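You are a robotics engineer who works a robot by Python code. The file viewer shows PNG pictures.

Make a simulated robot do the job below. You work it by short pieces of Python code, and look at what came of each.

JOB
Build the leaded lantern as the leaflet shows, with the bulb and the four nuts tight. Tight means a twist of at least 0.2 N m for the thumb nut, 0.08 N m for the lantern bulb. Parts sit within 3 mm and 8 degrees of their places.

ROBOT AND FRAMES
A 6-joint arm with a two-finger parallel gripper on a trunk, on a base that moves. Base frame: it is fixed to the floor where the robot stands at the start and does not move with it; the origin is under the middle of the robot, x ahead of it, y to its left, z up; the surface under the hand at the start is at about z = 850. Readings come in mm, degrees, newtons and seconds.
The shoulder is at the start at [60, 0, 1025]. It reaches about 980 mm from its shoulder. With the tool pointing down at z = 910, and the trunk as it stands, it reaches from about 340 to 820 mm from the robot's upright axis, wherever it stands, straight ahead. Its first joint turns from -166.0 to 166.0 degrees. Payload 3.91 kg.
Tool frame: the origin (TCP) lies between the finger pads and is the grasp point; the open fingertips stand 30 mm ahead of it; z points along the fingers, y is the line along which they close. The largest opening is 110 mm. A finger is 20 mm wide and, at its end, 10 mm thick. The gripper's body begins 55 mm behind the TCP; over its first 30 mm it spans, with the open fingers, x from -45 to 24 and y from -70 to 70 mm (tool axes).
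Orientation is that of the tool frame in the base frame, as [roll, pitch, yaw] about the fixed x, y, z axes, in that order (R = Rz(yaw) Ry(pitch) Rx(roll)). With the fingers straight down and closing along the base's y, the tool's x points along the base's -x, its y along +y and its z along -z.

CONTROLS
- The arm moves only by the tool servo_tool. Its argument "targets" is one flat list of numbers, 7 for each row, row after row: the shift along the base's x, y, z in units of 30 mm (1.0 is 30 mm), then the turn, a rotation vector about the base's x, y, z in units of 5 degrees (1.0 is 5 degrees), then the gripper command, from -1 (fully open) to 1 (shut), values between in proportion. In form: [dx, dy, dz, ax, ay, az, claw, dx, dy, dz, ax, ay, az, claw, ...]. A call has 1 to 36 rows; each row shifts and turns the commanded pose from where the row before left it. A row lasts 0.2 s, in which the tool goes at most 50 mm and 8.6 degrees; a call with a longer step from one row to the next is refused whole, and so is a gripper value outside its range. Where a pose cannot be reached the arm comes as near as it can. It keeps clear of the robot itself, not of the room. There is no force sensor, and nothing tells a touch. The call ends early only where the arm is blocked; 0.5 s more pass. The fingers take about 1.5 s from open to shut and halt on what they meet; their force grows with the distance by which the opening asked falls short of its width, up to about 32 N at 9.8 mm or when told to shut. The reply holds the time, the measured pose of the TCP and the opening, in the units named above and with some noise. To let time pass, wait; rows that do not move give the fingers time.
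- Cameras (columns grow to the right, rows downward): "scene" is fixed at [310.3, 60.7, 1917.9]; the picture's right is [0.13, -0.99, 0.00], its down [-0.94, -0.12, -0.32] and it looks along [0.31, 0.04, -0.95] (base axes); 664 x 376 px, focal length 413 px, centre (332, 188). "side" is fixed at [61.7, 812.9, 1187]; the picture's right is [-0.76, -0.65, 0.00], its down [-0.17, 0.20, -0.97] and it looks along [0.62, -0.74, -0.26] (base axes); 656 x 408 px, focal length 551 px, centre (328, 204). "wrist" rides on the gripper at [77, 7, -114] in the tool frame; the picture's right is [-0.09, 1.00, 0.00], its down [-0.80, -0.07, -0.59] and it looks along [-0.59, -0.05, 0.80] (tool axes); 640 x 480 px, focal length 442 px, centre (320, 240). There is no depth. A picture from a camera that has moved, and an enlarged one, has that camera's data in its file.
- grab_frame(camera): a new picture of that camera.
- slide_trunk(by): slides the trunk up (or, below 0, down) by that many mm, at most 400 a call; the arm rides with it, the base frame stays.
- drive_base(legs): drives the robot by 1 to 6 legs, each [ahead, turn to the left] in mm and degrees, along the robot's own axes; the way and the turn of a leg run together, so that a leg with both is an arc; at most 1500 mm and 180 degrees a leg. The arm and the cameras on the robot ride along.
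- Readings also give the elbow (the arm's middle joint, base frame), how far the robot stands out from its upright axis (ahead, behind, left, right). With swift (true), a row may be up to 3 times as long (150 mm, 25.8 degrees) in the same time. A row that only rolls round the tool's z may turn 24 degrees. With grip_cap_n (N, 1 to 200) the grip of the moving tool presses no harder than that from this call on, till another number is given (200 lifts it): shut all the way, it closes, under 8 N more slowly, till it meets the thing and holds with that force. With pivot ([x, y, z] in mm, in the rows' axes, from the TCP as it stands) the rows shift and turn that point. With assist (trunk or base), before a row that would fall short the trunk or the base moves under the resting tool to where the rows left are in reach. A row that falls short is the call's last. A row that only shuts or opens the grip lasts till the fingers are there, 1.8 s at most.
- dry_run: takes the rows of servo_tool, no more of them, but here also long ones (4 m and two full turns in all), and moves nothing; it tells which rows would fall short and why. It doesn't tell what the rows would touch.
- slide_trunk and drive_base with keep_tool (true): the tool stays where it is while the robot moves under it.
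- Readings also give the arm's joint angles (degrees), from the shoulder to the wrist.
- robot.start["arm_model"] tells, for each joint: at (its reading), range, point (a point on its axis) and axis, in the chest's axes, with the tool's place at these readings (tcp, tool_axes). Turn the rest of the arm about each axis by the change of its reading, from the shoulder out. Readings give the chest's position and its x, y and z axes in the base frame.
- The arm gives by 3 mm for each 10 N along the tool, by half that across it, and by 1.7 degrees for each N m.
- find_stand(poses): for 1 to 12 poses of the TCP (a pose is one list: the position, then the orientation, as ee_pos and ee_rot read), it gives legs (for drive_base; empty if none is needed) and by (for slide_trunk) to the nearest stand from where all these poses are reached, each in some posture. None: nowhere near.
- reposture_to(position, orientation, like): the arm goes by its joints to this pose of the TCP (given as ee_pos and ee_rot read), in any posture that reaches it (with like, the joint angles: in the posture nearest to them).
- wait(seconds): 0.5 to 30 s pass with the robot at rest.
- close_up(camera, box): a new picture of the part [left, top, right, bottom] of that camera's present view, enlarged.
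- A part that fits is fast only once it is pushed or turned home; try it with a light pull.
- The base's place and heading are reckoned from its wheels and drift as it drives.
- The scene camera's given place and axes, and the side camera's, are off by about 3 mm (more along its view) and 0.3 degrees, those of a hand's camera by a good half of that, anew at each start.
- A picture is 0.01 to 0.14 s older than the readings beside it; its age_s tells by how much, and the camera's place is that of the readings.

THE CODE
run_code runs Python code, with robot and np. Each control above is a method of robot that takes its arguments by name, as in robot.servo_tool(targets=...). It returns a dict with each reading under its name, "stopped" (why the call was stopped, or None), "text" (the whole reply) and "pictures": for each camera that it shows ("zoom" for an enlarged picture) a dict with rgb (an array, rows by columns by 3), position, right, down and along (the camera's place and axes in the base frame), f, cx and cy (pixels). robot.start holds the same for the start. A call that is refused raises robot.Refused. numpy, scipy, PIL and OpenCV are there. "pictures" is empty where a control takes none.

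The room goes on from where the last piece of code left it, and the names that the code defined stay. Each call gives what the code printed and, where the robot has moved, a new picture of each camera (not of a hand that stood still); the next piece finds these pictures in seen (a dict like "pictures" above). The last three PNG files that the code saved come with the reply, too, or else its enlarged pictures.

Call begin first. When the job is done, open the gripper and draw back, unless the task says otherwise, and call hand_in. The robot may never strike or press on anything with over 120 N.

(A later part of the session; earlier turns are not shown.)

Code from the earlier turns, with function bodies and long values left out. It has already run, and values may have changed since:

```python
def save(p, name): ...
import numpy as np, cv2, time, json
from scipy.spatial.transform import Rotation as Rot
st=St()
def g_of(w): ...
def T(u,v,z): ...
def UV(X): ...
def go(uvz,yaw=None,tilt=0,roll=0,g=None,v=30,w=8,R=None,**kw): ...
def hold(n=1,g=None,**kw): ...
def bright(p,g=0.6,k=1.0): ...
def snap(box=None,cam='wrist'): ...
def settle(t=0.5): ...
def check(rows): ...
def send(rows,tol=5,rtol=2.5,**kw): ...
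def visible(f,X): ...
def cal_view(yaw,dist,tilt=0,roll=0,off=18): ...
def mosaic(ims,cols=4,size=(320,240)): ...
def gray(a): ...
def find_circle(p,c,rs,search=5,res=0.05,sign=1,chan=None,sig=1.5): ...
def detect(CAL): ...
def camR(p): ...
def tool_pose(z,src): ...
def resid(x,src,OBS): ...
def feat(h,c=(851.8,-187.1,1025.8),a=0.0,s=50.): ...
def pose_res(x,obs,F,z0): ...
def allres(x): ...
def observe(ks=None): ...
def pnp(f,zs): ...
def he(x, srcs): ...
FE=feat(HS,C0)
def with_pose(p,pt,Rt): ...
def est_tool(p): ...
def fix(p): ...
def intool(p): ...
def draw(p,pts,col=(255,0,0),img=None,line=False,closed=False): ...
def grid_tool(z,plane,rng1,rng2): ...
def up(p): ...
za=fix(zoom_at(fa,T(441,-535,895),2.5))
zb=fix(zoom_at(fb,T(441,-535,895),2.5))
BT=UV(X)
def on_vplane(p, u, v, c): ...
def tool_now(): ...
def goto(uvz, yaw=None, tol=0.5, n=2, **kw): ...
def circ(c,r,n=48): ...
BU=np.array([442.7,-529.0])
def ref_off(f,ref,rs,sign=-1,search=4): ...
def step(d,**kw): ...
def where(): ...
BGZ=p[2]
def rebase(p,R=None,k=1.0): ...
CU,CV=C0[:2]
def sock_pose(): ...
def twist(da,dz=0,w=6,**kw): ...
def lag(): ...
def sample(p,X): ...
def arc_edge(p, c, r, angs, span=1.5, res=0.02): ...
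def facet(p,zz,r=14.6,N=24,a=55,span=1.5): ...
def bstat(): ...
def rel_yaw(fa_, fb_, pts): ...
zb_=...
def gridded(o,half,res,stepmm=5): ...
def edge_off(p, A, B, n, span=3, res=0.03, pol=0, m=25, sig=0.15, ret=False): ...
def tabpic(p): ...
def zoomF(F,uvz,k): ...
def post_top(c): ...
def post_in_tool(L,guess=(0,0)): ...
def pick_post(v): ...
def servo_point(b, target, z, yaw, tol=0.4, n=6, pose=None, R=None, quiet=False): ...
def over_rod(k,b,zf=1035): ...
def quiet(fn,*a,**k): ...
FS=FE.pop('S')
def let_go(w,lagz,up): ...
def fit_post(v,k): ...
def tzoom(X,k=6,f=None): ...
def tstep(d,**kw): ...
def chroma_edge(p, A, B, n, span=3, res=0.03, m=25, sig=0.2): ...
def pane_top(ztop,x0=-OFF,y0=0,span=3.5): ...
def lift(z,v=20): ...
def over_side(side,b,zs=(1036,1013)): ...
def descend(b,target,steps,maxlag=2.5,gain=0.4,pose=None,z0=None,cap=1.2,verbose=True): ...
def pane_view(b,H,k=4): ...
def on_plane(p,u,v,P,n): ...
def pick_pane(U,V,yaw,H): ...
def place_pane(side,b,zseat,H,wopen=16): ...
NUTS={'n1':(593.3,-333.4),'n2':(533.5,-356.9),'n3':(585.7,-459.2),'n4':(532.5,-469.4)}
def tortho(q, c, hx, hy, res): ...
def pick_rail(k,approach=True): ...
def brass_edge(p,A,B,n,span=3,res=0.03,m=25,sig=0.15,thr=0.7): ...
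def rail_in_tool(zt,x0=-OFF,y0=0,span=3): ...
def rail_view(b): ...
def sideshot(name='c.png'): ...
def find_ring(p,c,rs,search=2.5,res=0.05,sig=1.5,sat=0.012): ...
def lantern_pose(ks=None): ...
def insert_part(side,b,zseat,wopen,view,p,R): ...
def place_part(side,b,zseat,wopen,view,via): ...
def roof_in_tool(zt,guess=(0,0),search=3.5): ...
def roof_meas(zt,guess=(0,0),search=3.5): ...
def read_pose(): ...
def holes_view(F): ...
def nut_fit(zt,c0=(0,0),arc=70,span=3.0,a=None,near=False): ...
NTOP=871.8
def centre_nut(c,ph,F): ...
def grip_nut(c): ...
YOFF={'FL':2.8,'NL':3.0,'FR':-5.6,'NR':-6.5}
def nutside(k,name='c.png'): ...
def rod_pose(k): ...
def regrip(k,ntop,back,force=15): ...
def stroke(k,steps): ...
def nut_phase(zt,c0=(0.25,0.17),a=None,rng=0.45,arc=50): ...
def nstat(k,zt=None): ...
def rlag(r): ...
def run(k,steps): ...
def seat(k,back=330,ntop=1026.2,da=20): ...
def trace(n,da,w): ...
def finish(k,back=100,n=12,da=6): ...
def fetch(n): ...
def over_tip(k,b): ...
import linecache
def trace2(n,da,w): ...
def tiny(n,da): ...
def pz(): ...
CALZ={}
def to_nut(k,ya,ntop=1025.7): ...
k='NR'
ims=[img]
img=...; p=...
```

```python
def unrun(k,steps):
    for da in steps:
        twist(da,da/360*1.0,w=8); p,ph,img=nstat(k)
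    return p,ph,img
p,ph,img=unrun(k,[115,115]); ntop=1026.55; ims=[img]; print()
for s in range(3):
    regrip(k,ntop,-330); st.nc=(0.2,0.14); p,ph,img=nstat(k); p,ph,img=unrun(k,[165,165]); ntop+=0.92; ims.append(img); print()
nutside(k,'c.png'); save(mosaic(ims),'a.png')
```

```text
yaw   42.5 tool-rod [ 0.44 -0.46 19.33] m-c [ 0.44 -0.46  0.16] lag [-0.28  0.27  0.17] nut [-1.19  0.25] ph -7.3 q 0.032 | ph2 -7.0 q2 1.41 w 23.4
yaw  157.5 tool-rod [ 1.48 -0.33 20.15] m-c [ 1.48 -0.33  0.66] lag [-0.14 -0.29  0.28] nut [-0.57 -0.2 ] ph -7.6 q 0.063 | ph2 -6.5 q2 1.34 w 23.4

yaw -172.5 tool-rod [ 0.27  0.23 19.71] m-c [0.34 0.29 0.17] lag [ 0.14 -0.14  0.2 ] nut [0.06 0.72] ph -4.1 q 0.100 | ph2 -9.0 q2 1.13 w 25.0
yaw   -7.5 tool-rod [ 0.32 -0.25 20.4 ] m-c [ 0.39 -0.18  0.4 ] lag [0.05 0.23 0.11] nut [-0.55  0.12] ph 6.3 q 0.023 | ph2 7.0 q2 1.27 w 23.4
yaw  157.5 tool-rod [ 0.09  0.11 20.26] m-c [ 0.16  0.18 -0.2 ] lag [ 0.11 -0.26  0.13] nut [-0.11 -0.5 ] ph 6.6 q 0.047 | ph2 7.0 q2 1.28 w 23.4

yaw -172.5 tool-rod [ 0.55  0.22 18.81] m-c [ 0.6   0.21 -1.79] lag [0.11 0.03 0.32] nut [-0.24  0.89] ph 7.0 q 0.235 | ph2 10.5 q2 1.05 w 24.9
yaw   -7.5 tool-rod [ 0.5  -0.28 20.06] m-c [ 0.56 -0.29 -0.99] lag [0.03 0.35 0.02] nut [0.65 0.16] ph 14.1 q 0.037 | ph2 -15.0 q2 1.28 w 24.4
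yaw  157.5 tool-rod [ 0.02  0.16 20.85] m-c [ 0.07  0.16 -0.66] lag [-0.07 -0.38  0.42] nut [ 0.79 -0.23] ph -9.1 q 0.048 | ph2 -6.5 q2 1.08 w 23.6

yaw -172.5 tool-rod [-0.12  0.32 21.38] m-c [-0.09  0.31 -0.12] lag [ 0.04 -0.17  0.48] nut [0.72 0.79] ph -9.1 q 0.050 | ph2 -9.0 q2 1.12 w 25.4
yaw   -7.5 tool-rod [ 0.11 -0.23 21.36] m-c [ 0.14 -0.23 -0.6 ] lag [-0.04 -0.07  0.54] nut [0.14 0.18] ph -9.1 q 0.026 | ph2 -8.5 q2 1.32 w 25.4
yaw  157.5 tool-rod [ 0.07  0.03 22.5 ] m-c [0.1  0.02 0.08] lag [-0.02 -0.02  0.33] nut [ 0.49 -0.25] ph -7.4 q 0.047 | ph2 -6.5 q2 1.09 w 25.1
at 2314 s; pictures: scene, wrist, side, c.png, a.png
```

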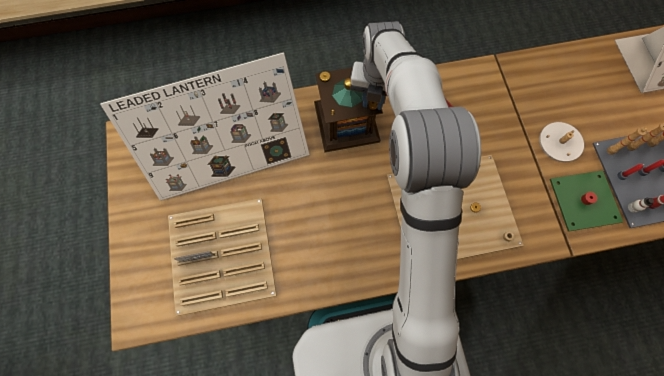

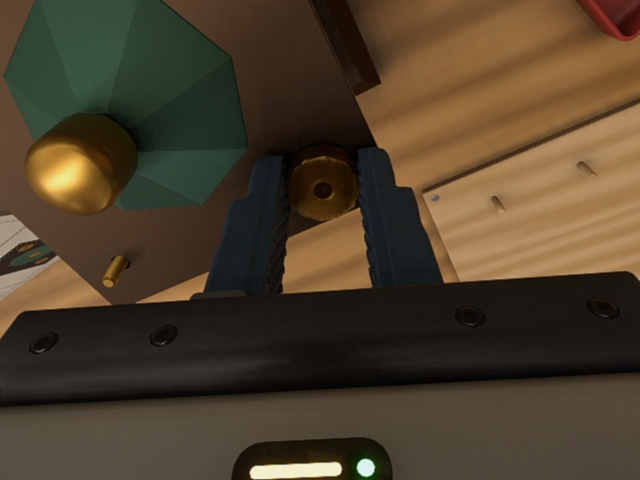

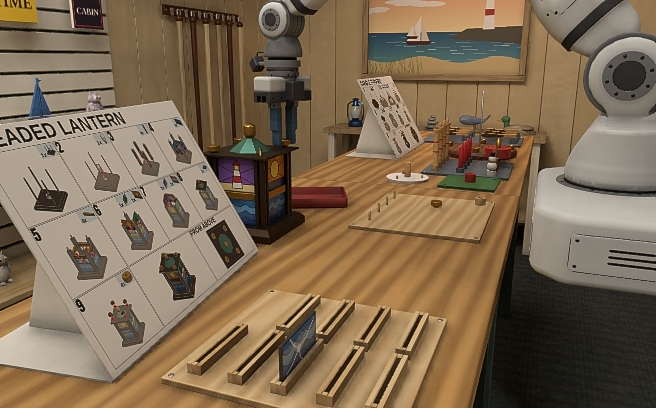

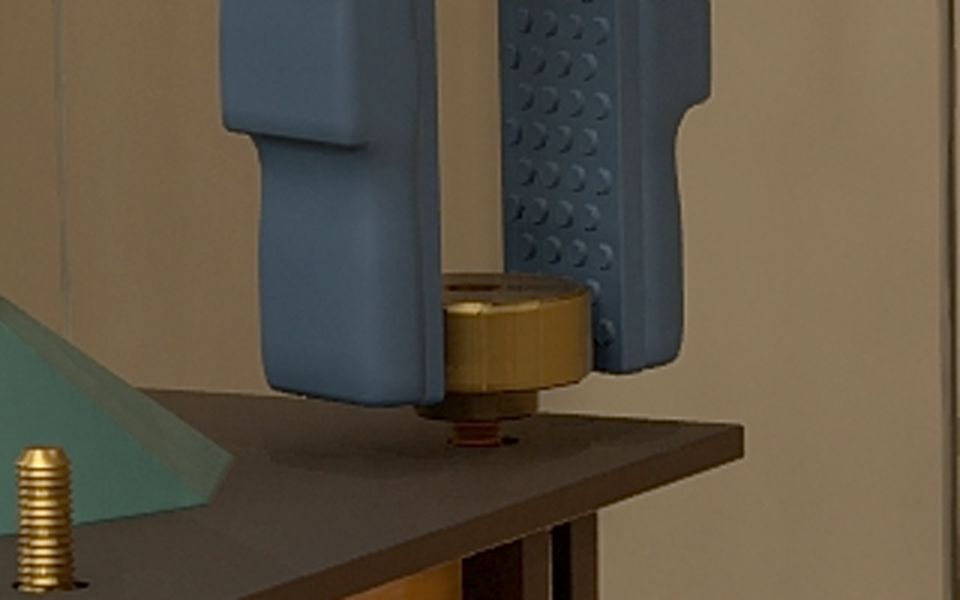

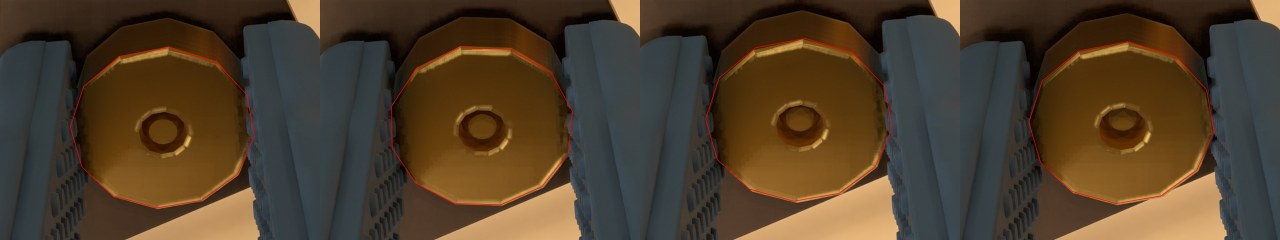

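```python
def unfinish(k,ntop,back=330):
    regrip(k,ntop,-back); st.nc=(0.2,0.14); p,ph,img=nstat(k); z0=p[2]; d=p[2]-st.pos[2]; step([0,0,np.clip(d+2.5,1,3.5)],tol=9)
    tot=0
    while st.yaw+55<=164.5+YOFF[k]:
        twist(55,55/360,w=7,tol=9); tot+=55; p,ph,img=nstat(k)
        if p[2]-z0-tot/360>1.6 and p[2]-st.pos[2]>-1.2: print('free?'); return True,p,img
    return False,p,img
ok,p,img=unfinish(k,1029.3); print(ok); nutside(k,'c.png'); save(img,'a.png')
```

```text
yaw -172.5 tool-rod [ 0.36 -0.51 21.87] m-c [ 0.26 -0.51  0.18] lag [0.03 0.03 0.32] nut [-0.92  0.05] ph -7.6 q 0.030 | ph2 -6.5 q2 1.28 w 25.2
yaw -117.5 tool-rod [-0.36  0.24 21.86] m-c [-0.46  0.24 -2.66] lag [ 0.3  -0.22  0.5 ] nut [-0.75  0.19] ph -7.4 q 0.020 | ph2 -7.0 q2 1.24 w 25.2
yaw  -62.5 tool-rod [-0.12 -0.24 22.61] m-c [-0.22 -0.23 -2.07] lag [ 0.36 -0.02  0.72] nut [-0.26  0.17] ph -8.0 q 0.019 | ph2 -7.0 q2 1.31 w 25.0
yaw   -7.5 tool-rod [ 0.69 -1.36 22.91] m-c [ 0.59 -1.36 -1.91] lag [-0.04  0.06  0.43] nut [-0.04  0.16] ph -9.1 q 0.036 | ph2 -8.5 q2 1.30 w 25.0
yaw   47.5 tool-rod [ 0.82 -0.   22.79] m-c [ 0.73 -0.   -2.19] lag [-0.26  0.33  0.45] nut [0.01 0.27] ph -9.1 q 0.045 | ph2 -8.0 q2 1.36 w 25.0
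yaw  102.5 tool-rod [ 0.5   0.49 23.05] m-c [ 0.4   0.5  -2.08] lag [-0.21  0.03  0.77] nut [-0.07  0.12] ph -9.0 q 0.032 | ph2 -8.0 q2 1.33 w 25.0
yaw  157.5 tool-rod [ 0.4   0.28 24.39] m-c [ 0.3   0.28 -0.9 ] lag [-0.05 -0.21  0.73] nut [ 0.54 -0.19] ph -9.7 q 0.062 | ph2 -9.0 q2 1.36 w 25.0
free?
True
at 2340 s; pictures: scene, wrist, side, c.png, a.png
```

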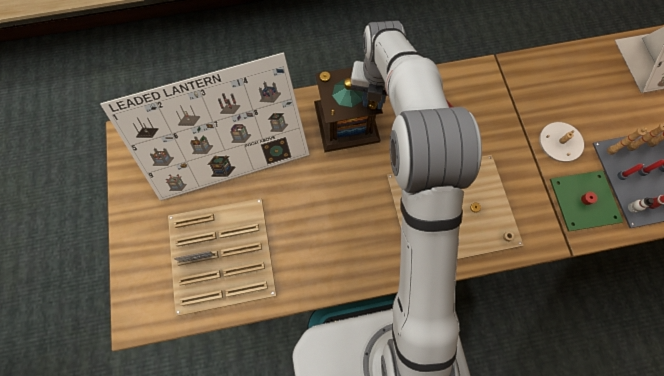

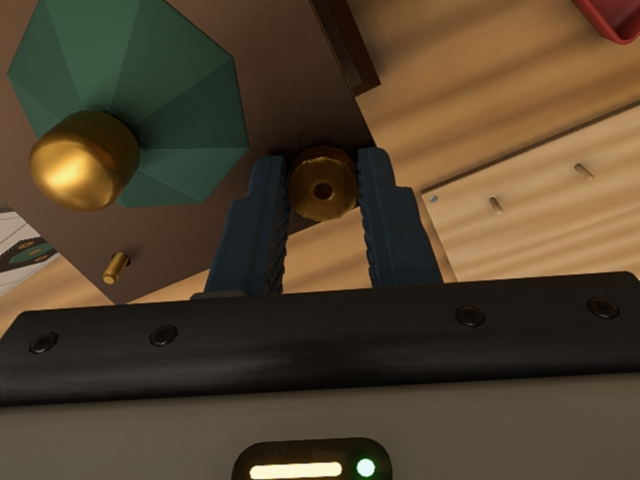

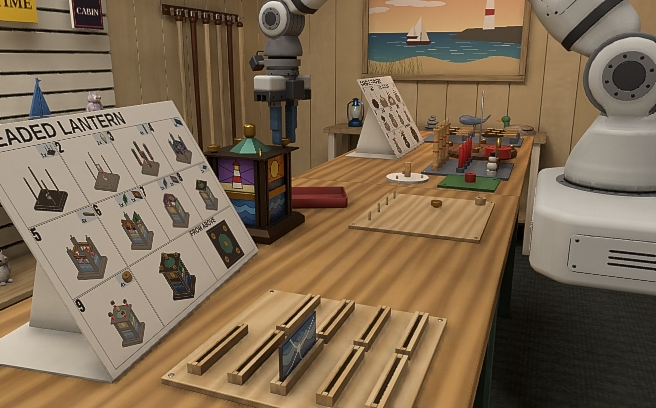

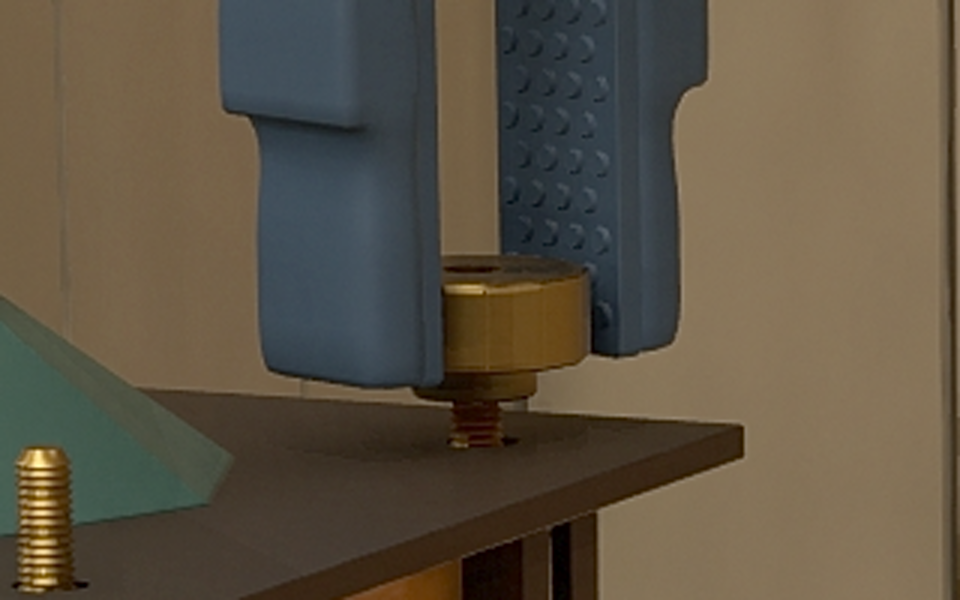

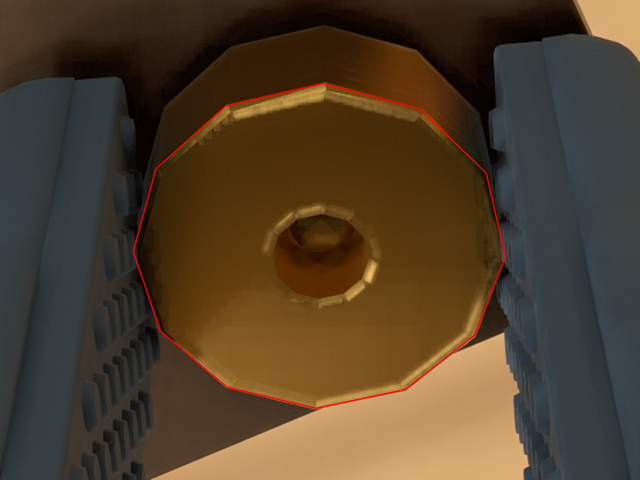

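```python
def draw_off(k):
    for i in range(9):
        step([0,0,1.6],tol=9); p,R,F=read_pose(); d=p-UV(st.pos); print('  up',p-FE[k],d)
        if d[2]<-3: step([0,0,-2.5],tol=9); raise RuntimeError('nut holds on')
    u=UV(st.pos); go([u[0],u[1],u[2]+10],v=6); go([u[0],u[1],1135],v=20)
def put_nut(n):
    go([780,-220,1135],120); go([700,-280,1135],30)
    u,v=NUTS[n]; go([u,v,1000],0); go([u,v,915],0,v=15); p,R,F=read_pose(); rebase(p,R,0.7)
    c,ph,q,img=nut_fit(st.nzt,arc=55,span=2.2); print('held',c,q); assert q<0.08 and abs(c[0])<2.5
    go([u,v,NTOP+st.nzt+3.5],0,v=6); p,R,F=read_pose(); off=np.clip(p[2]-st.pos[2],-1,1)*0.5
    for i in range(7):
        step([0,0,-1.2],tol=9); p,R,F=read_pose(); lag=p[2]-st.pos[2]-off; print('  down %.1f lag %.1f'%(p[2]-st.nzt-NTOP,lag))
        if lag>1.3 and p[2]-st.nzt-NTOP<1.8: break
    hold(1,g=g_of(38),tol=9); hold(2,tol=9); settle(); u_=UV(st.pos); go([u_[0],u_[1],925],v=8); p,R,F=read_pose()
    c,ph,q,img=nut_fit(p[2]-NTOP); cw=UV(F['pt']+F['Rt']@c); print('nut lies at',cw,q); NUTS[n]=tuple(cw[:2]); go([u,v,1000],v=20); go([700,-280,1135],20)
    return img
draw_off(k); img=put_nut('n1'); save(img,'a.png')
```

```text
up [ 0.43 -1.01 25.24] [ 0.33 -1.01 -1.65]
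  up [-0.22 -0.14 27.58] [-0.32 -0.14 -0.91]
  up [ 0.56  0.79 28.75] [ 0.46  0.79 -1.34]
  up [-0.42 -0.45 30.46] [-0.52 -0.45 -1.22]
  up [-0.23  0.14 32.23] [-0.33  0.14 -1.05]
  up [-0.06  0.42 33.13] [-0.16  0.42 -1.75]
  up [-0.2  -1.38 35.85] [-0.3  -1.38 -0.64]
  up [ 0.63  1.   37.99] [ 0.54  1.   -0.1 ]
  up [ 0.07  0.56 39.31] [-0.03  0.56 -0.37]
held [-0.09  0.2  18.67] 0.015826317443431215
  down 3.4 lag 0.9
  down 0.9 lag -0.3
  down 0.9 lag 0.9
  down 0.9 lag 2.1
nut lies at [ 596.25 -333.78  871.8 ] 0.015957090070624957
at 2371 s; pictures: scene, wrist, side, a.png
```

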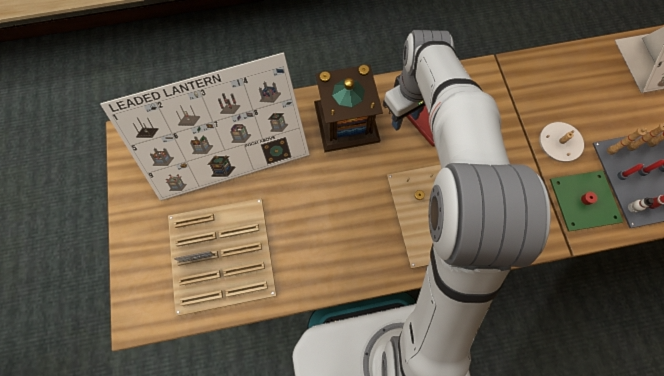

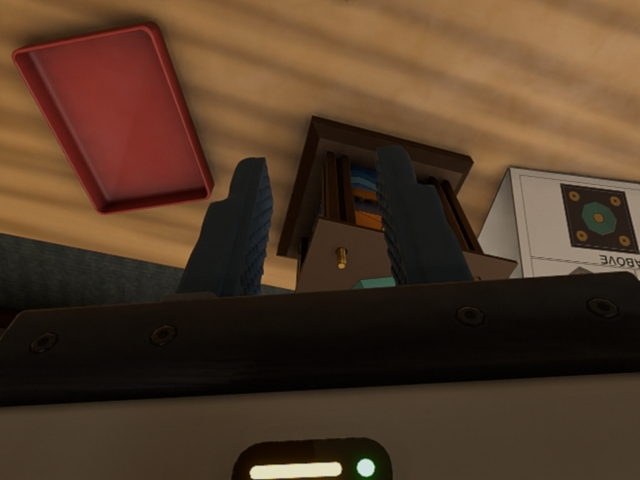

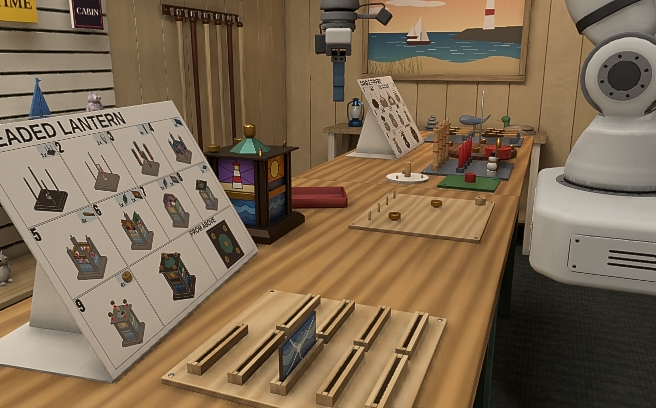

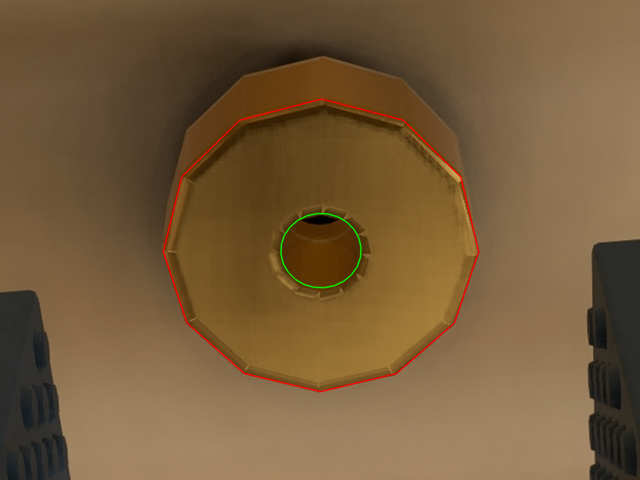

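```python
def loosen(k):
    go([780,-220,1135],-80); p=to_nut(k,-166+YOFF[k]); st.nzt=p[2]-1025.7; st.nc=(0.2,0.14)
    hold(1,g=1.0,grip_cap_n=32); hold(4); p,ph,img=nstat(k); ims=[img]
    for da in [5]*8+[10]*6:
        twist(da,0,w=5); p,ph,img=nstat(k); ims.append(img)
    return ims
k='FL'; ims=loosen(k); save(mosaic(ims[-8:]),'a.png'); nutside(k,'c.png')
```

```text
pnp [('NL', 0.95), ('FL', 0.97), ('FR', 0.99)] res 0.01 true [ 900.2  -138.19 1125.8 ] read [ 900.38 -138.45 1125.52] true-cmd [-0.73  1.19  0.8 ] [-0.05 -0.29  0.3 ]
  pnp [('FL', 0.9), ('FR', 0.97)] res 0.01 true [ 900.71 -139.23 1066.25] read [ 899.86 -139.56 1066.2 ] true-cmd [-0.22  0.15  0.25] [0.05 0.23 0.28]
at [ 0.16 -0.35 17.83]
yaw -163.2 tool-rod [-0.68 -0.51 19.01] m-c [ 0.47 -0.28  0.06] lag [0.   0.24 0.29] nut [1.26 0.11] ph 12.8 q 0.025 | ph2 13.5 q2 1.37 w 24.2
yaw -158.2 tool-rod [ 0.08 -0.89 18.86] m-c [ 1.23 -0.65 -0.08] lag [0.08 0.29 0.1 ] nut [1.37 0.69] ph -12.0 q 0.051 | ph2 -12.5 q2 1.19 w 23.4
yaw -153.2 tool-rod [-0.05 -0.34 19.07] m-c [ 1.1  -0.11  0.12] lag [-0.1   0.27 -0.14] nut [0.61 0.16] ph -8.2 q 0.025 | ph2 -7.5 q2 1.32 w 23.0
yaw -148.2 tool-rod [-0.28  0.1  18.62] m-c [ 0.87  0.34 -0.32] lag [-0.1   0.38 -0.21] nut [0.44 0.19] ph -6.7 q 0.026 | ph2 -5.5 q2 1.29 w 23.0
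yaw -143.2 tool-rod [-0.09  0.34 18.85] m-c [ 1.06  0.57 -0.1 ] lag [-0.2   0.28 -0.09] nut [0.44 0.17] ph -6.6 q 0.021 | ph2 -5.5 q2 1.26 w 23.0
yaw -138.2 tool-rod [-0.73  0.17 19.14] m-c [0.42 0.41 0.19] lag [-0.16  0.27 -0.28] nut [0.45 0.19] ph -6.6 q 0.023 | ph2 -5.0 q2 1.27 w 23.0
yaw -133.2 tool-rod [-0.09 -0.48 19.08] m-c [ 1.06 -0.24  0.13] lag [-0.26  0.26  0.08] nut [0.45 0.18] ph -6.7 q 0.025 | ph2 -5.0 q2 1.25 w 23.0
yaw -128.2 tool-rod [ 0.   -0.02 18.77] m-c [ 1.15  0.21 -0.17] lag [-0.19  0.21 -0.02] nut [0.45 0.19] ph -6.6 q 0.025 | ph2 -5.0 q2 1.24 w 23.0
yaw -123.2 tool-rod [-0.39 -0.51 18.8 ] m-c [ 0.76 -0.27 -0.15] lag [-0.12  0.22 -0.06] nut [0.45 0.2 ] ph -6.5 q 0.024 | ph2 -5.0 q2 1.25 w 23.0
yaw -113.2 tool-rod [-0.26  0.25 19.22] m-c [0.89 0.48 0.27] lag [-0.09  0.24  0.06] nut [0.45 0.2 ] ph -6.5 q 0.026 | ph2 -6.5 q2 1.27 w 23.0
yaw -103.2 tool-rod [-0.57 -0.67 19.21] m-c [ 0.58 -0.44  0.27] lag [-0.22  0.26 -0.19] nut [0.46 0.2 ] ph -6.4 q 0.022 | ph2 -5.0 q2 1.28 w 23.0
yaw  -93.2 tool-rod [-0.49 -0.46 18.98] m-c [ 0.66 -0.22  0.03] lag [-0.22  0.28  0.03] nut [0.45 0.21] ph -6.5 q 0.022 | ph2 -6.5 q2 1.27 w 23.0
yaw  -83.2 tool-rod [ 0.18 -0.06 18.55] m-c [ 1.33  0.18 -0.4 ] lag [-0.23  0.15 -0.16] nut [0.46 0.19] ph -6.5 q 0.028 | ph2 -6.5 q2 1.27 w 23.0
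yaw  -73.2 tool-rod [ 0.14 -1.03 19.16] m-c [ 1.29 -0.8   0.22] lag [-0.34  0.05 -0.17] nut [0.45 0.2 ] ph -6.6 q 0.029 | ph2 -6.5 q2 1.29 w 23.0
yaw  -63.2 tool-rod [ 0.13 -0.62 18.76] m-c [ 1.28 -0.39 -0.18] lag [-0.31 -0.08 -0.12] nut [0.45 0.22] ph -6.7 q 0.028 | ph2 -5.5 q2 1.29 w 23.0
at 2400 s; pictures: scene, wrist, side, a.png, c.png
```

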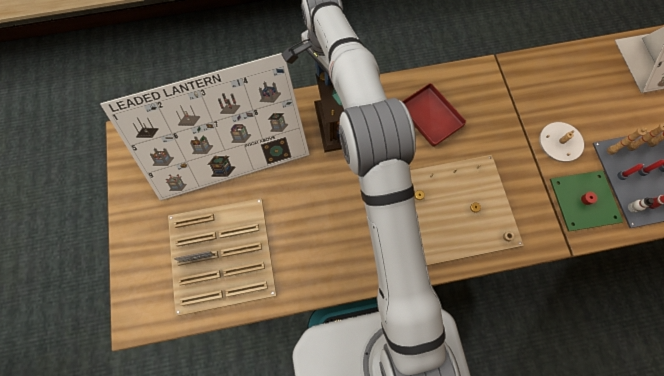

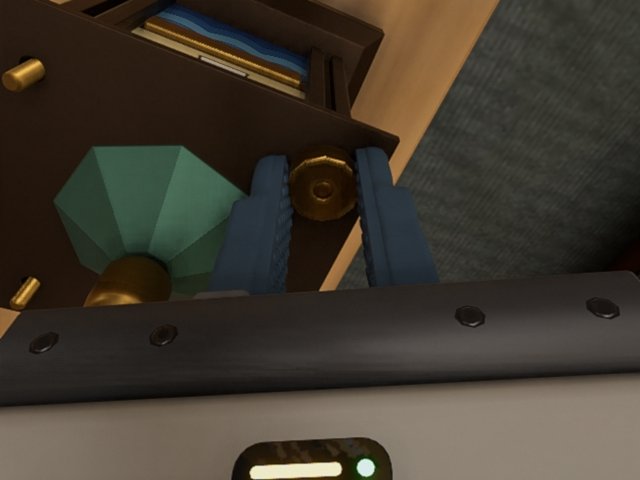

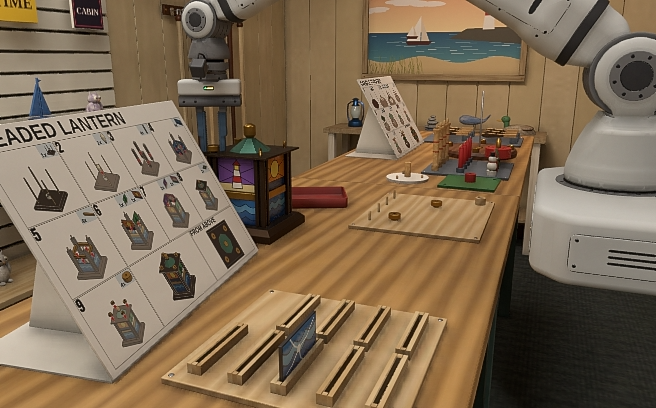

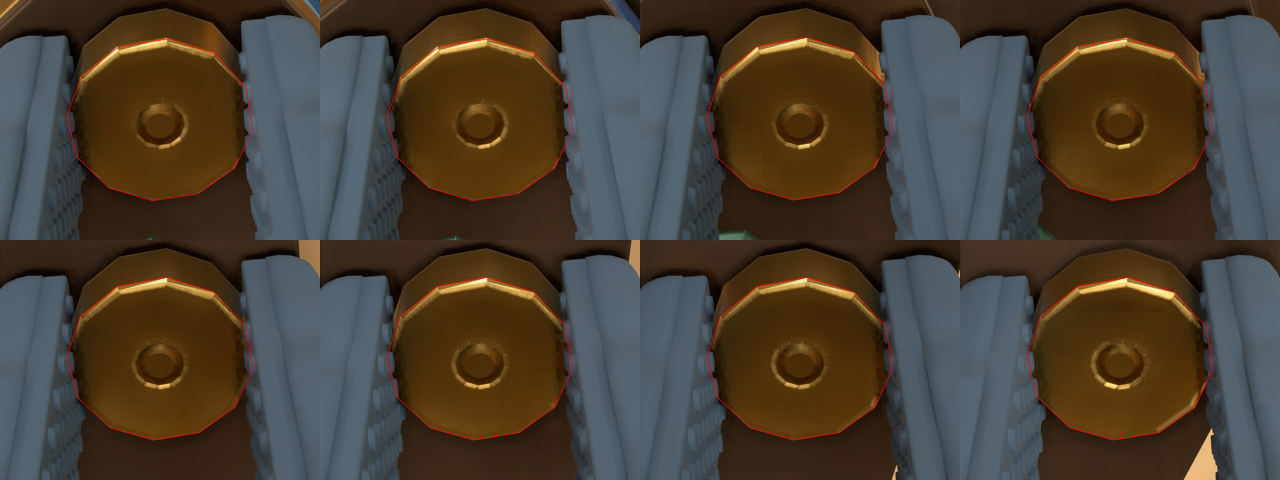

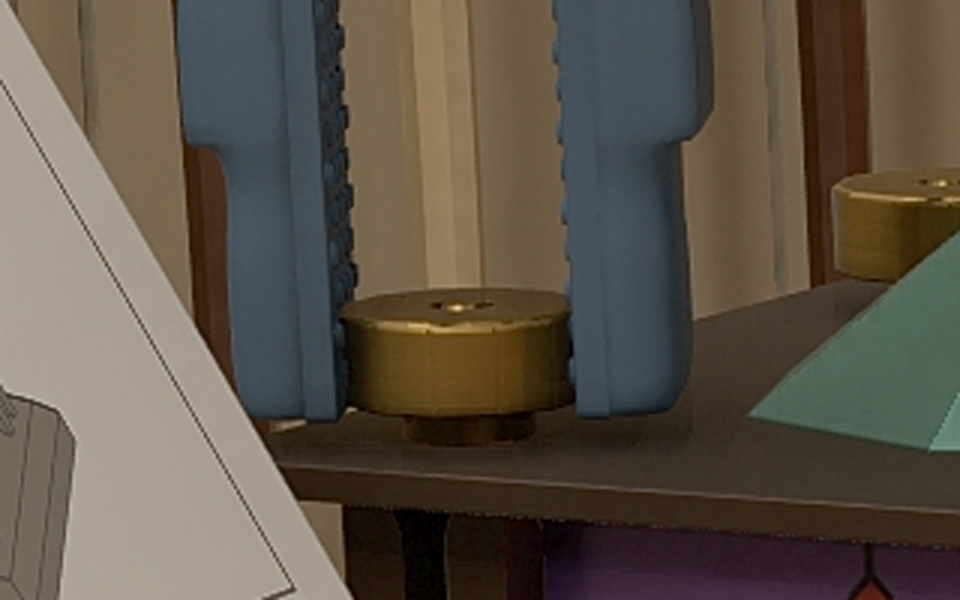

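```python
def unscrew(k):
    p,ph,img=unrun(k,[115,115]); ntop=1026.55; ims=[img]; print()
    for s in range(3):
        regrip(k,ntop,-330); st.nc=(0.2,0.14); p,ph,img=nstat(k); p,ph,img=unrun(k,[165,165]); ntop+=0.92; ims.append(img); print()
    ok,p,img=unfinish(k,1029.3); ims.append(img); return ok,ims
ok,ims=unscrew(k); print(ok); nutside(k,'c.png'); save(mosaic(ims),'a.png')
```

```text
yaw   51.8 tool-rod [ 0.23 -0.44 19.48] m-c [ 1.38 -0.21  0.22] lag [ 0.36 -0.18  0.22] nut [0.34 0.29] ph -6.8 q 0.021 | ph2 -6.0 q2 1.37 w 23.0
yaw  166.8 tool-rod [-0.54 -0.05 19.04] m-c [ 0.61  0.19 -0.55] lag [ 0.27 -0.16  0.29] nut [ 0.19 -0.14] ph -6.5 q 0.045 | ph2 -6.0 q2 1.33 w 23.0

yaw -163.2 tool-rod [-0.72 -0.54 20.14] m-c [-0.44 -0.47  0.7 ] lag [-0.25  0.03  0.35] nut [0.48 0.13] ph -7.2 q 0.020 | ph2 -6.0 q2 1.35 w 25.1
yaw    1.8 tool-rod [-0.28 -0.48 20.22] m-c [-0.   -0.42  0.32] lag [ 0.18 -0.33  0.39] nut [-0.75  0.12] ph 5.8 q 0.039 | ph2 7.5 q2 1.28 w 23.5
yaw  166.8 tool-rod [ 0.23  0.14 20.22] m-c [ 0.51  0.21 -0.14] lag [-0.16  0.27  0.74] nut [-0.27 -0.41] ph 6.3 q 0.148 | ph2 6.5 q2 1.36 w 23.5

yaw -163.2 tool-rod [-0.92 -0.62 19.18] m-c [-0.86 -0.6  -1.39] lag [0.03 0.28 0.35] nut [1.47 0.17] ph 6.8 q 0.032 | ph2 6.5 q2 1.32 w 24.9
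yaw    1.8 tool-rod [-0.65 -0.54 20.15] m-c [-0.58 -0.53 -0.88] lag [-0.   -0.22  0.4 ] nut [-1.1   0.17] ph -9.6 q 0.058 | ph2 -7.5 q2 1.29 w 23.5
yaw  166.8 tool-rod [ 0.93 -0.28 20.48] m-c [ 0.99 -0.26 -1.01] lag [-0.11 -0.24  0.59] nut [-1.3  -0.16] ph -8.7 q 0.040 | ph2 -8.0 q2 1.37 w 23.5

yaw -163.2 tool-rod [ 0.65  0.25 21.65] m-c [ 0.15 -0.25  0.35] lag [-0.12  0.33  0.48] nut [-0.26  0.11] ph -9.2 q 0.018 | ph2 -9.0 q2 1.34 w 25.2
yaw    1.8 tool-rod [-0.02 -0.37 22.21] m-c [-0.52 -0.87  0.46] lag [ 0.08 -0.28  0.89] nut [-0.16  0.12] ph -8.6 q 0.035 | ph2 -6.5 q2 1.26 w 25.0
yaw  166.8 tool-rod [ 1.07  0.35 22.39] m-c [ 0.58 -0.15  0.18] lag [0.09 0.13 0.74] nut [-0.05  0.18] ph -8.3 q 0.360 | ph2 -7.0 q2 1.35 w 25.0

yaw -163.2 tool-rod [ 0.15  0.98 22.88] m-c [0.05 0.83 0.57] lag [0.06 0.36 0.83] nut [-0.39  0.12] ph -7.8 q 0.020 | ph2 -7.5 q2 1.30 w 24.9
yaw -108.2 tool-rod [ 0.17  0.53 23.03] m-c [ 0.07  0.38 -2.5 ] lag [-0.17  0.03  0.5 ] nut [-0.19  0.19] ph -8.1 q 0.026 | ph2 -8.0 q2 1.28 w 24.9
yaw  -53.2 tool-rod [ 0.06 -0.12 23.04] m-c [-0.03 -0.27 -2.65] lag [-0.03 -0.03  0.67] nut [ 0.3  -0.67] ph -7.8 q 0.060 | ph2 -8.0 q2 1.29 w 24.9
yaw    1.8 tool-rod [ 0.18 -0.46 23.02] m-c [ 0.08 -0.61 -2.83] lag [-0.04  0.05  0.42] nut [-0.03  0.16] ph -8.9 q 0.030 | ph2 -8.5 q2 1.29 w 24.9
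yaw   56.8 tool-rod [ 1.    0.58 23.66] m-c [ 0.91  0.43 -2.33] lag [0.12 0.05 0.87] nut [0.19 0.27] ph -9.7 q 0.038 | ph2 -8.0 q2 1.31 w 24.9
yaw  111.8 tool-rod [ 0.16  0.46 23.38] m-c [ 0.06  0.32 -2.77] lag [0.06 0.08 0.93] nut [0.22 0.11] ph -9.5 q 0.024 | ph2 -8.5 q2 1.23 w 24.9
yaw  166.8 tool-rod [ 0.54 -0.15 23.67] m-c [ 0.45 -0.3  -2.63] lag [-0.18 -0.09  0.92] nut [ 0.09 -0.16] ph -9.4 q 0.120 | ph2 -8.5 q2 1.35 w 24.9
False
at 2504 s; pictures: scene, wrist, side, c.png, a.png
```

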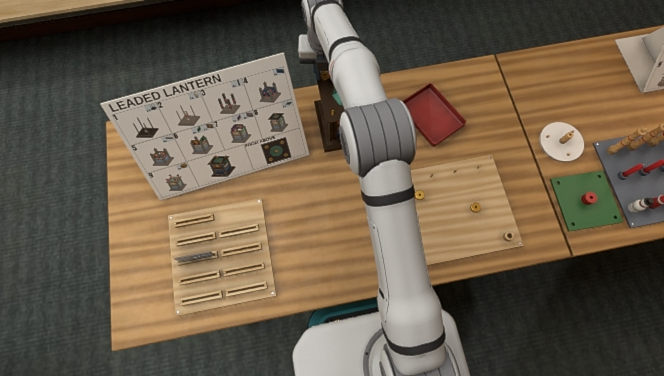

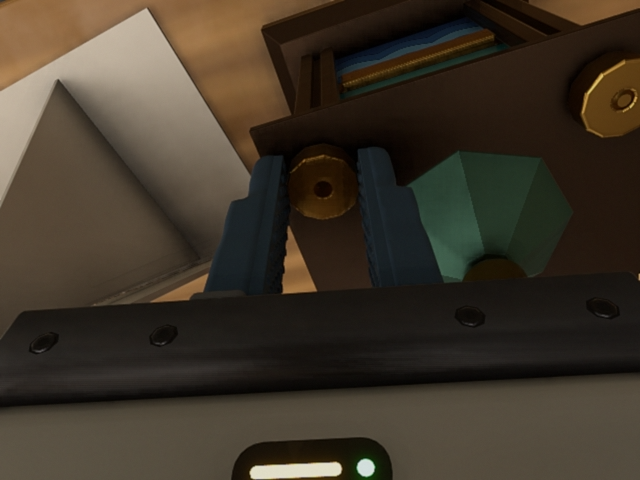

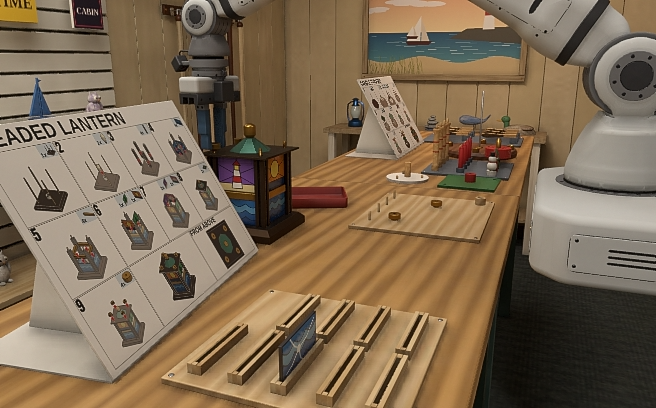

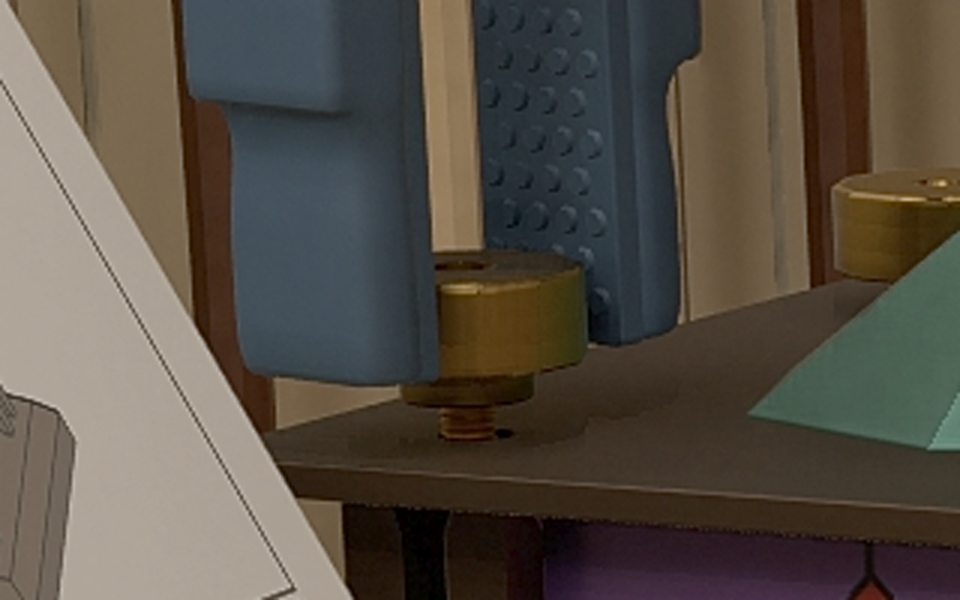

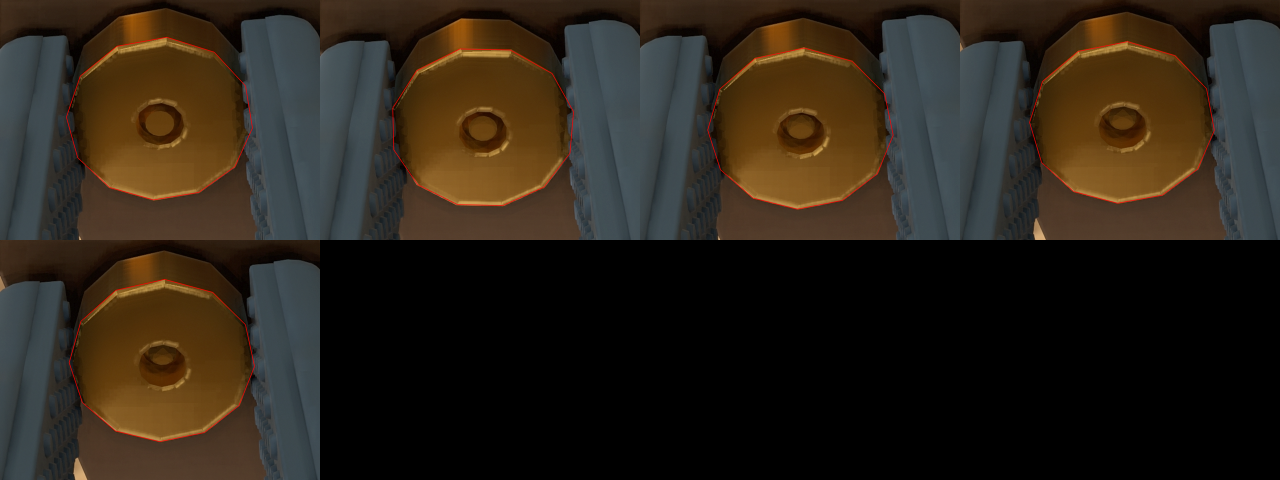

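```python
ok,p,img=unfinish(k,1030.3,back=165); print(ok); nutside(k,'c.png'); save(img,'a.png')
```

```text
yaw    1.8 tool-rod [ 0.2  -1.02 23.27] m-c [ 0.54 -0.69 -0.32] lag [-0.1  -0.22  0.78] nut [0.32 0.17] ph 5.8 q 0.020 | ph2 6.5 q2 1.33 w 25.2
yaw   56.8 tool-rod [-0.09  0.01 24.17] m-c [ 0.24  0.34 -1.76] lag [0.11 0.17 0.89] nut [0.29 0.22] ph 5.8 q 0.038 | ph2 6.5 q2 1.34 w 25.2
yaw  111.8 tool-rod [-0.33 -0.45 26.37] m-c [ 0.01 -0.12  0.29] lag [0.02 0.27 0.78] nut [0.16 0.19] ph 6.9 q 0.017 | ph2 7.0 q2 1.27 w 25.2
free?
True
at 2518 s; pictures: scene, wrist, side, c.png, a.png
```

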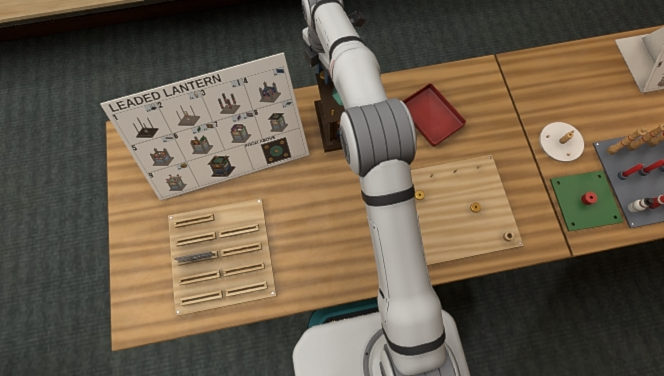

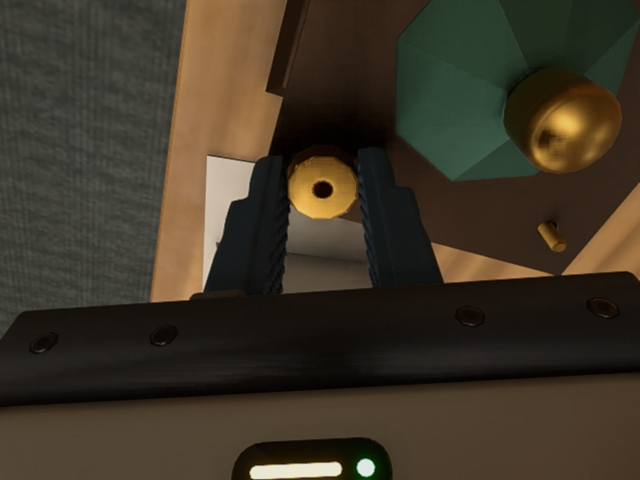

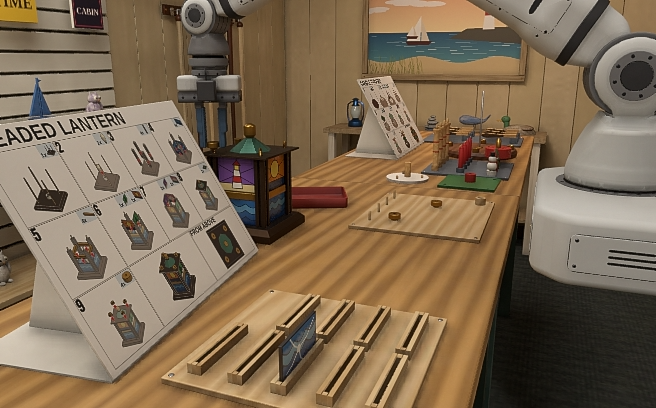

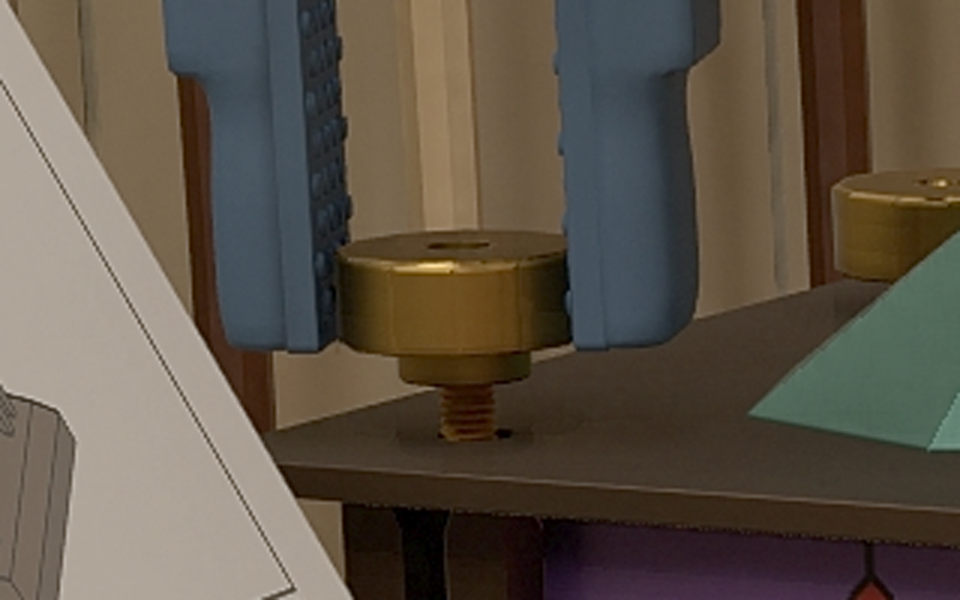

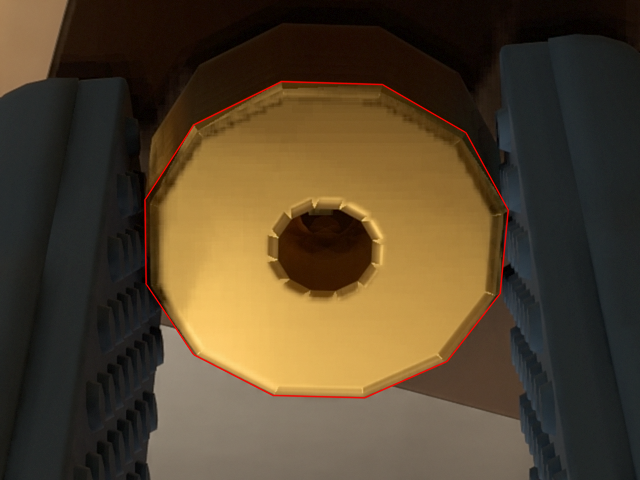

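```python
draw_off(k); img=put_nut('n3'); save(img,'b.png')
k='FR'; ims=loosen(k); save(mosaic(ims[-8:]),'a.png')
```

```text
up [ 1.48 -0.18 27.51] [ 1.82  0.14 -0.17]
  up [ 0.27 -0.91 28.5 ] [ 0.61 -0.58 -0.78]
  up [ 0.65 -0.47 30.22] [ 0.99 -0.15 -0.66]
  up [ 1.87 -0.98 31.44] [ 2.2  -0.66 -1.05]
  up [ 0.89  0.19 33.52] [ 1.22  0.51 -0.56]
  up [ 0.39  0.02 35.53] [ 0.72  0.35 -0.15]
  up [ 0.79 -0.4  36.89] [ 1.12 -0.08 -0.39]
  up [ 1.51  1.06 38.06] [ 1.84  1.38 -0.82]
  up [ 0.65  0.84 39.39] [ 0.99  1.17 -1.09]
held [ 0.22  0.21 19.18] 0.01768275414976639
  down 2.1 lag 0.1
  down 1.6 lag 0.7
  down 0.6 lag 1.0
  down 0.6 lag 2.2
nut lies at [ 584.57 -458.84  871.8 ] 0.01464602370457424
  pnp [('NL', 0.97), ('NR', 0.96), ('FL', 0.99), ('FR', 0.98)] res 0.02 true [ 899.23 -238.79 1125.96] read [ 899.35 -238.98 1125.43] true-cmd [-1.7   0.59  0.96] [0.   0.2  0.19]
  pnp [('FL', 0.98), ('FR', 0.91)] res 0.01 true [ 901.06 -238.94 1065.33] read [ 900.74 -239.39 1065.23] true-cmd [ 0.14  0.45 -0.67] [0.02 0.15 0.22]
at [-0.35 -0.19 18.73]
yaw -171.6 tool-rod [ 0.3   0.46 18.25] m-c [ 0.81  0.96 -0.27] lag [0.03 0.22 0.13] nut [0.44 0.68] ph -9.8 q 0.027 | ph2 -10.0 q2 1.29 w 24.6
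yaw -166.6 tool-rod [ 0.65  0.64 17.97] m-c [ 1.16  1.14 -0.55] lag [-0.02 -0.28  0.01] nut [-0.04  0.72] ph -6.3 q 0.050 | ph2 -6.0 q2 1.31 w 24.6
yaw -161.6 tool-rod [ 0.65 -0.01 18.01] m-c [ 1.16  0.49 -0.5 ] lag [ 0.06 -0.22  0.01] nut [-0.23  0.75] ph -1.6 q 0.038 | ph2 -1.0 q2 1.31 w 24.9
yaw -156.6 tool-rod [ 0.64 -0.07 18.08] m-c [ 1.16  0.42 -0.44] lag [ 0.04 -0.13 -0.11] nut [-0.65  0.81] ph 2.9 q 0.047 | ph2 3.5 q2 1.27 w 24.9
yaw -151.6 tool-rod [ 0.31 -0.28 19.07] m-c [0.82 0.21 0.55] lag [ 0.11 -0.15  0.06] nut [0.01 0.81] ph 7.8 q 0.047 | ph2 9.0 q2 1.23 w 24.6
yaw -146.6 tool-rod [ 0.22  0.22 18.44] m-c [ 0.74  0.71 -0.08] lag [ 0.08 -0.15  0.07] nut [-0.48  0.16] ph 12.4 q 0.029 | ph2 14.0 q2 1.24 w 24.2
yaw -141.6 tool-rod [-0.39  0.14 18.77] m-c [0.12 0.64 0.26] lag [ 0.03 -0.14  0.2 ] nut [0.25 0.16] ph -12.4 q 0.020 | ph2 -11.0 q2 1.22 w 23.5
yaw -136.6 tool-rod [-0.22 -0.17 19.02] m-c [0.3  0.33 0.51] lag [-0.01 -0.06  0.01] nut [-0.09  0.15] ph -8.2 q 0.025 | ph2 -7.0 q2 1.23 w 23.5
yaw -131.6 tool-rod [ 0.16 -0.02 19.15] m-c [0.68 0.48 0.64] lag [ 0.15 -0.07 -0.36] nut [-0.37  0.15] ph -6.4 q 0.022 | ph2 -5.0 q2 1.21 w 23.5
yaw -121.6 tool-rod [ 0.01 -0.21 19.51] m-c [0.52 0.28 0.99] lag [ 0.23 -0.07 -0.22] nut [-0.35  0.17] ph -6.3 q 0.020 | ph2 -4.5 q2 1.22 w 23.1
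yaw -111.6 tool-rod [ 0.13 -0.13 19.1 ] m-c [0.64 0.36 0.58] lag [ 0.01 -0.08 -0.22] nut [-0.33  0.16] ph -6.0 q 0.027 | ph2 -4.5 q2 1.22 w 23.1
yaw -101.6 tool-rod [-0.04  0.32 19.13] m-c [0.47 0.81 0.61] lag [ 0.07 -0.02 -0.04] nut [-0.33  0.16] ph -6.1 q 0.026 | ph2 -4.0 q2 1.20 w 23.1
yaw  -91.6 tool-rod [ 0.05  0.04 19.19] m-c [0.56 0.53 0.67] lag [ 0.07  0.03 -0.15] nut [-0.33  0.18] ph -6.1 q 0.023 | ph2 -4.0 q2 1.19 w 23.1
yaw  -81.6 tool-rod [ 0.46 -0.1  19.04] m-c [0.97 0.39 0.52] lag [ 0.13 -0.02  0.08] nut [-0.32  0.18] ph -6.2 q 0.025 | ph2 -4.0 q2 1.21 w 23.1
yaw  -71.6 tool-rod [ 0.01  0.21 19.55] m-c [0.52 0.7  1.03] lag [0.02 0.14 0.25] nut [-0.32  0.16] ph -6.1 q 0.030 | ph2 -4.5 q2 1.24 w 23.1
at 2580 s; pictures: scene, wrist, side, b.png, a.png
```

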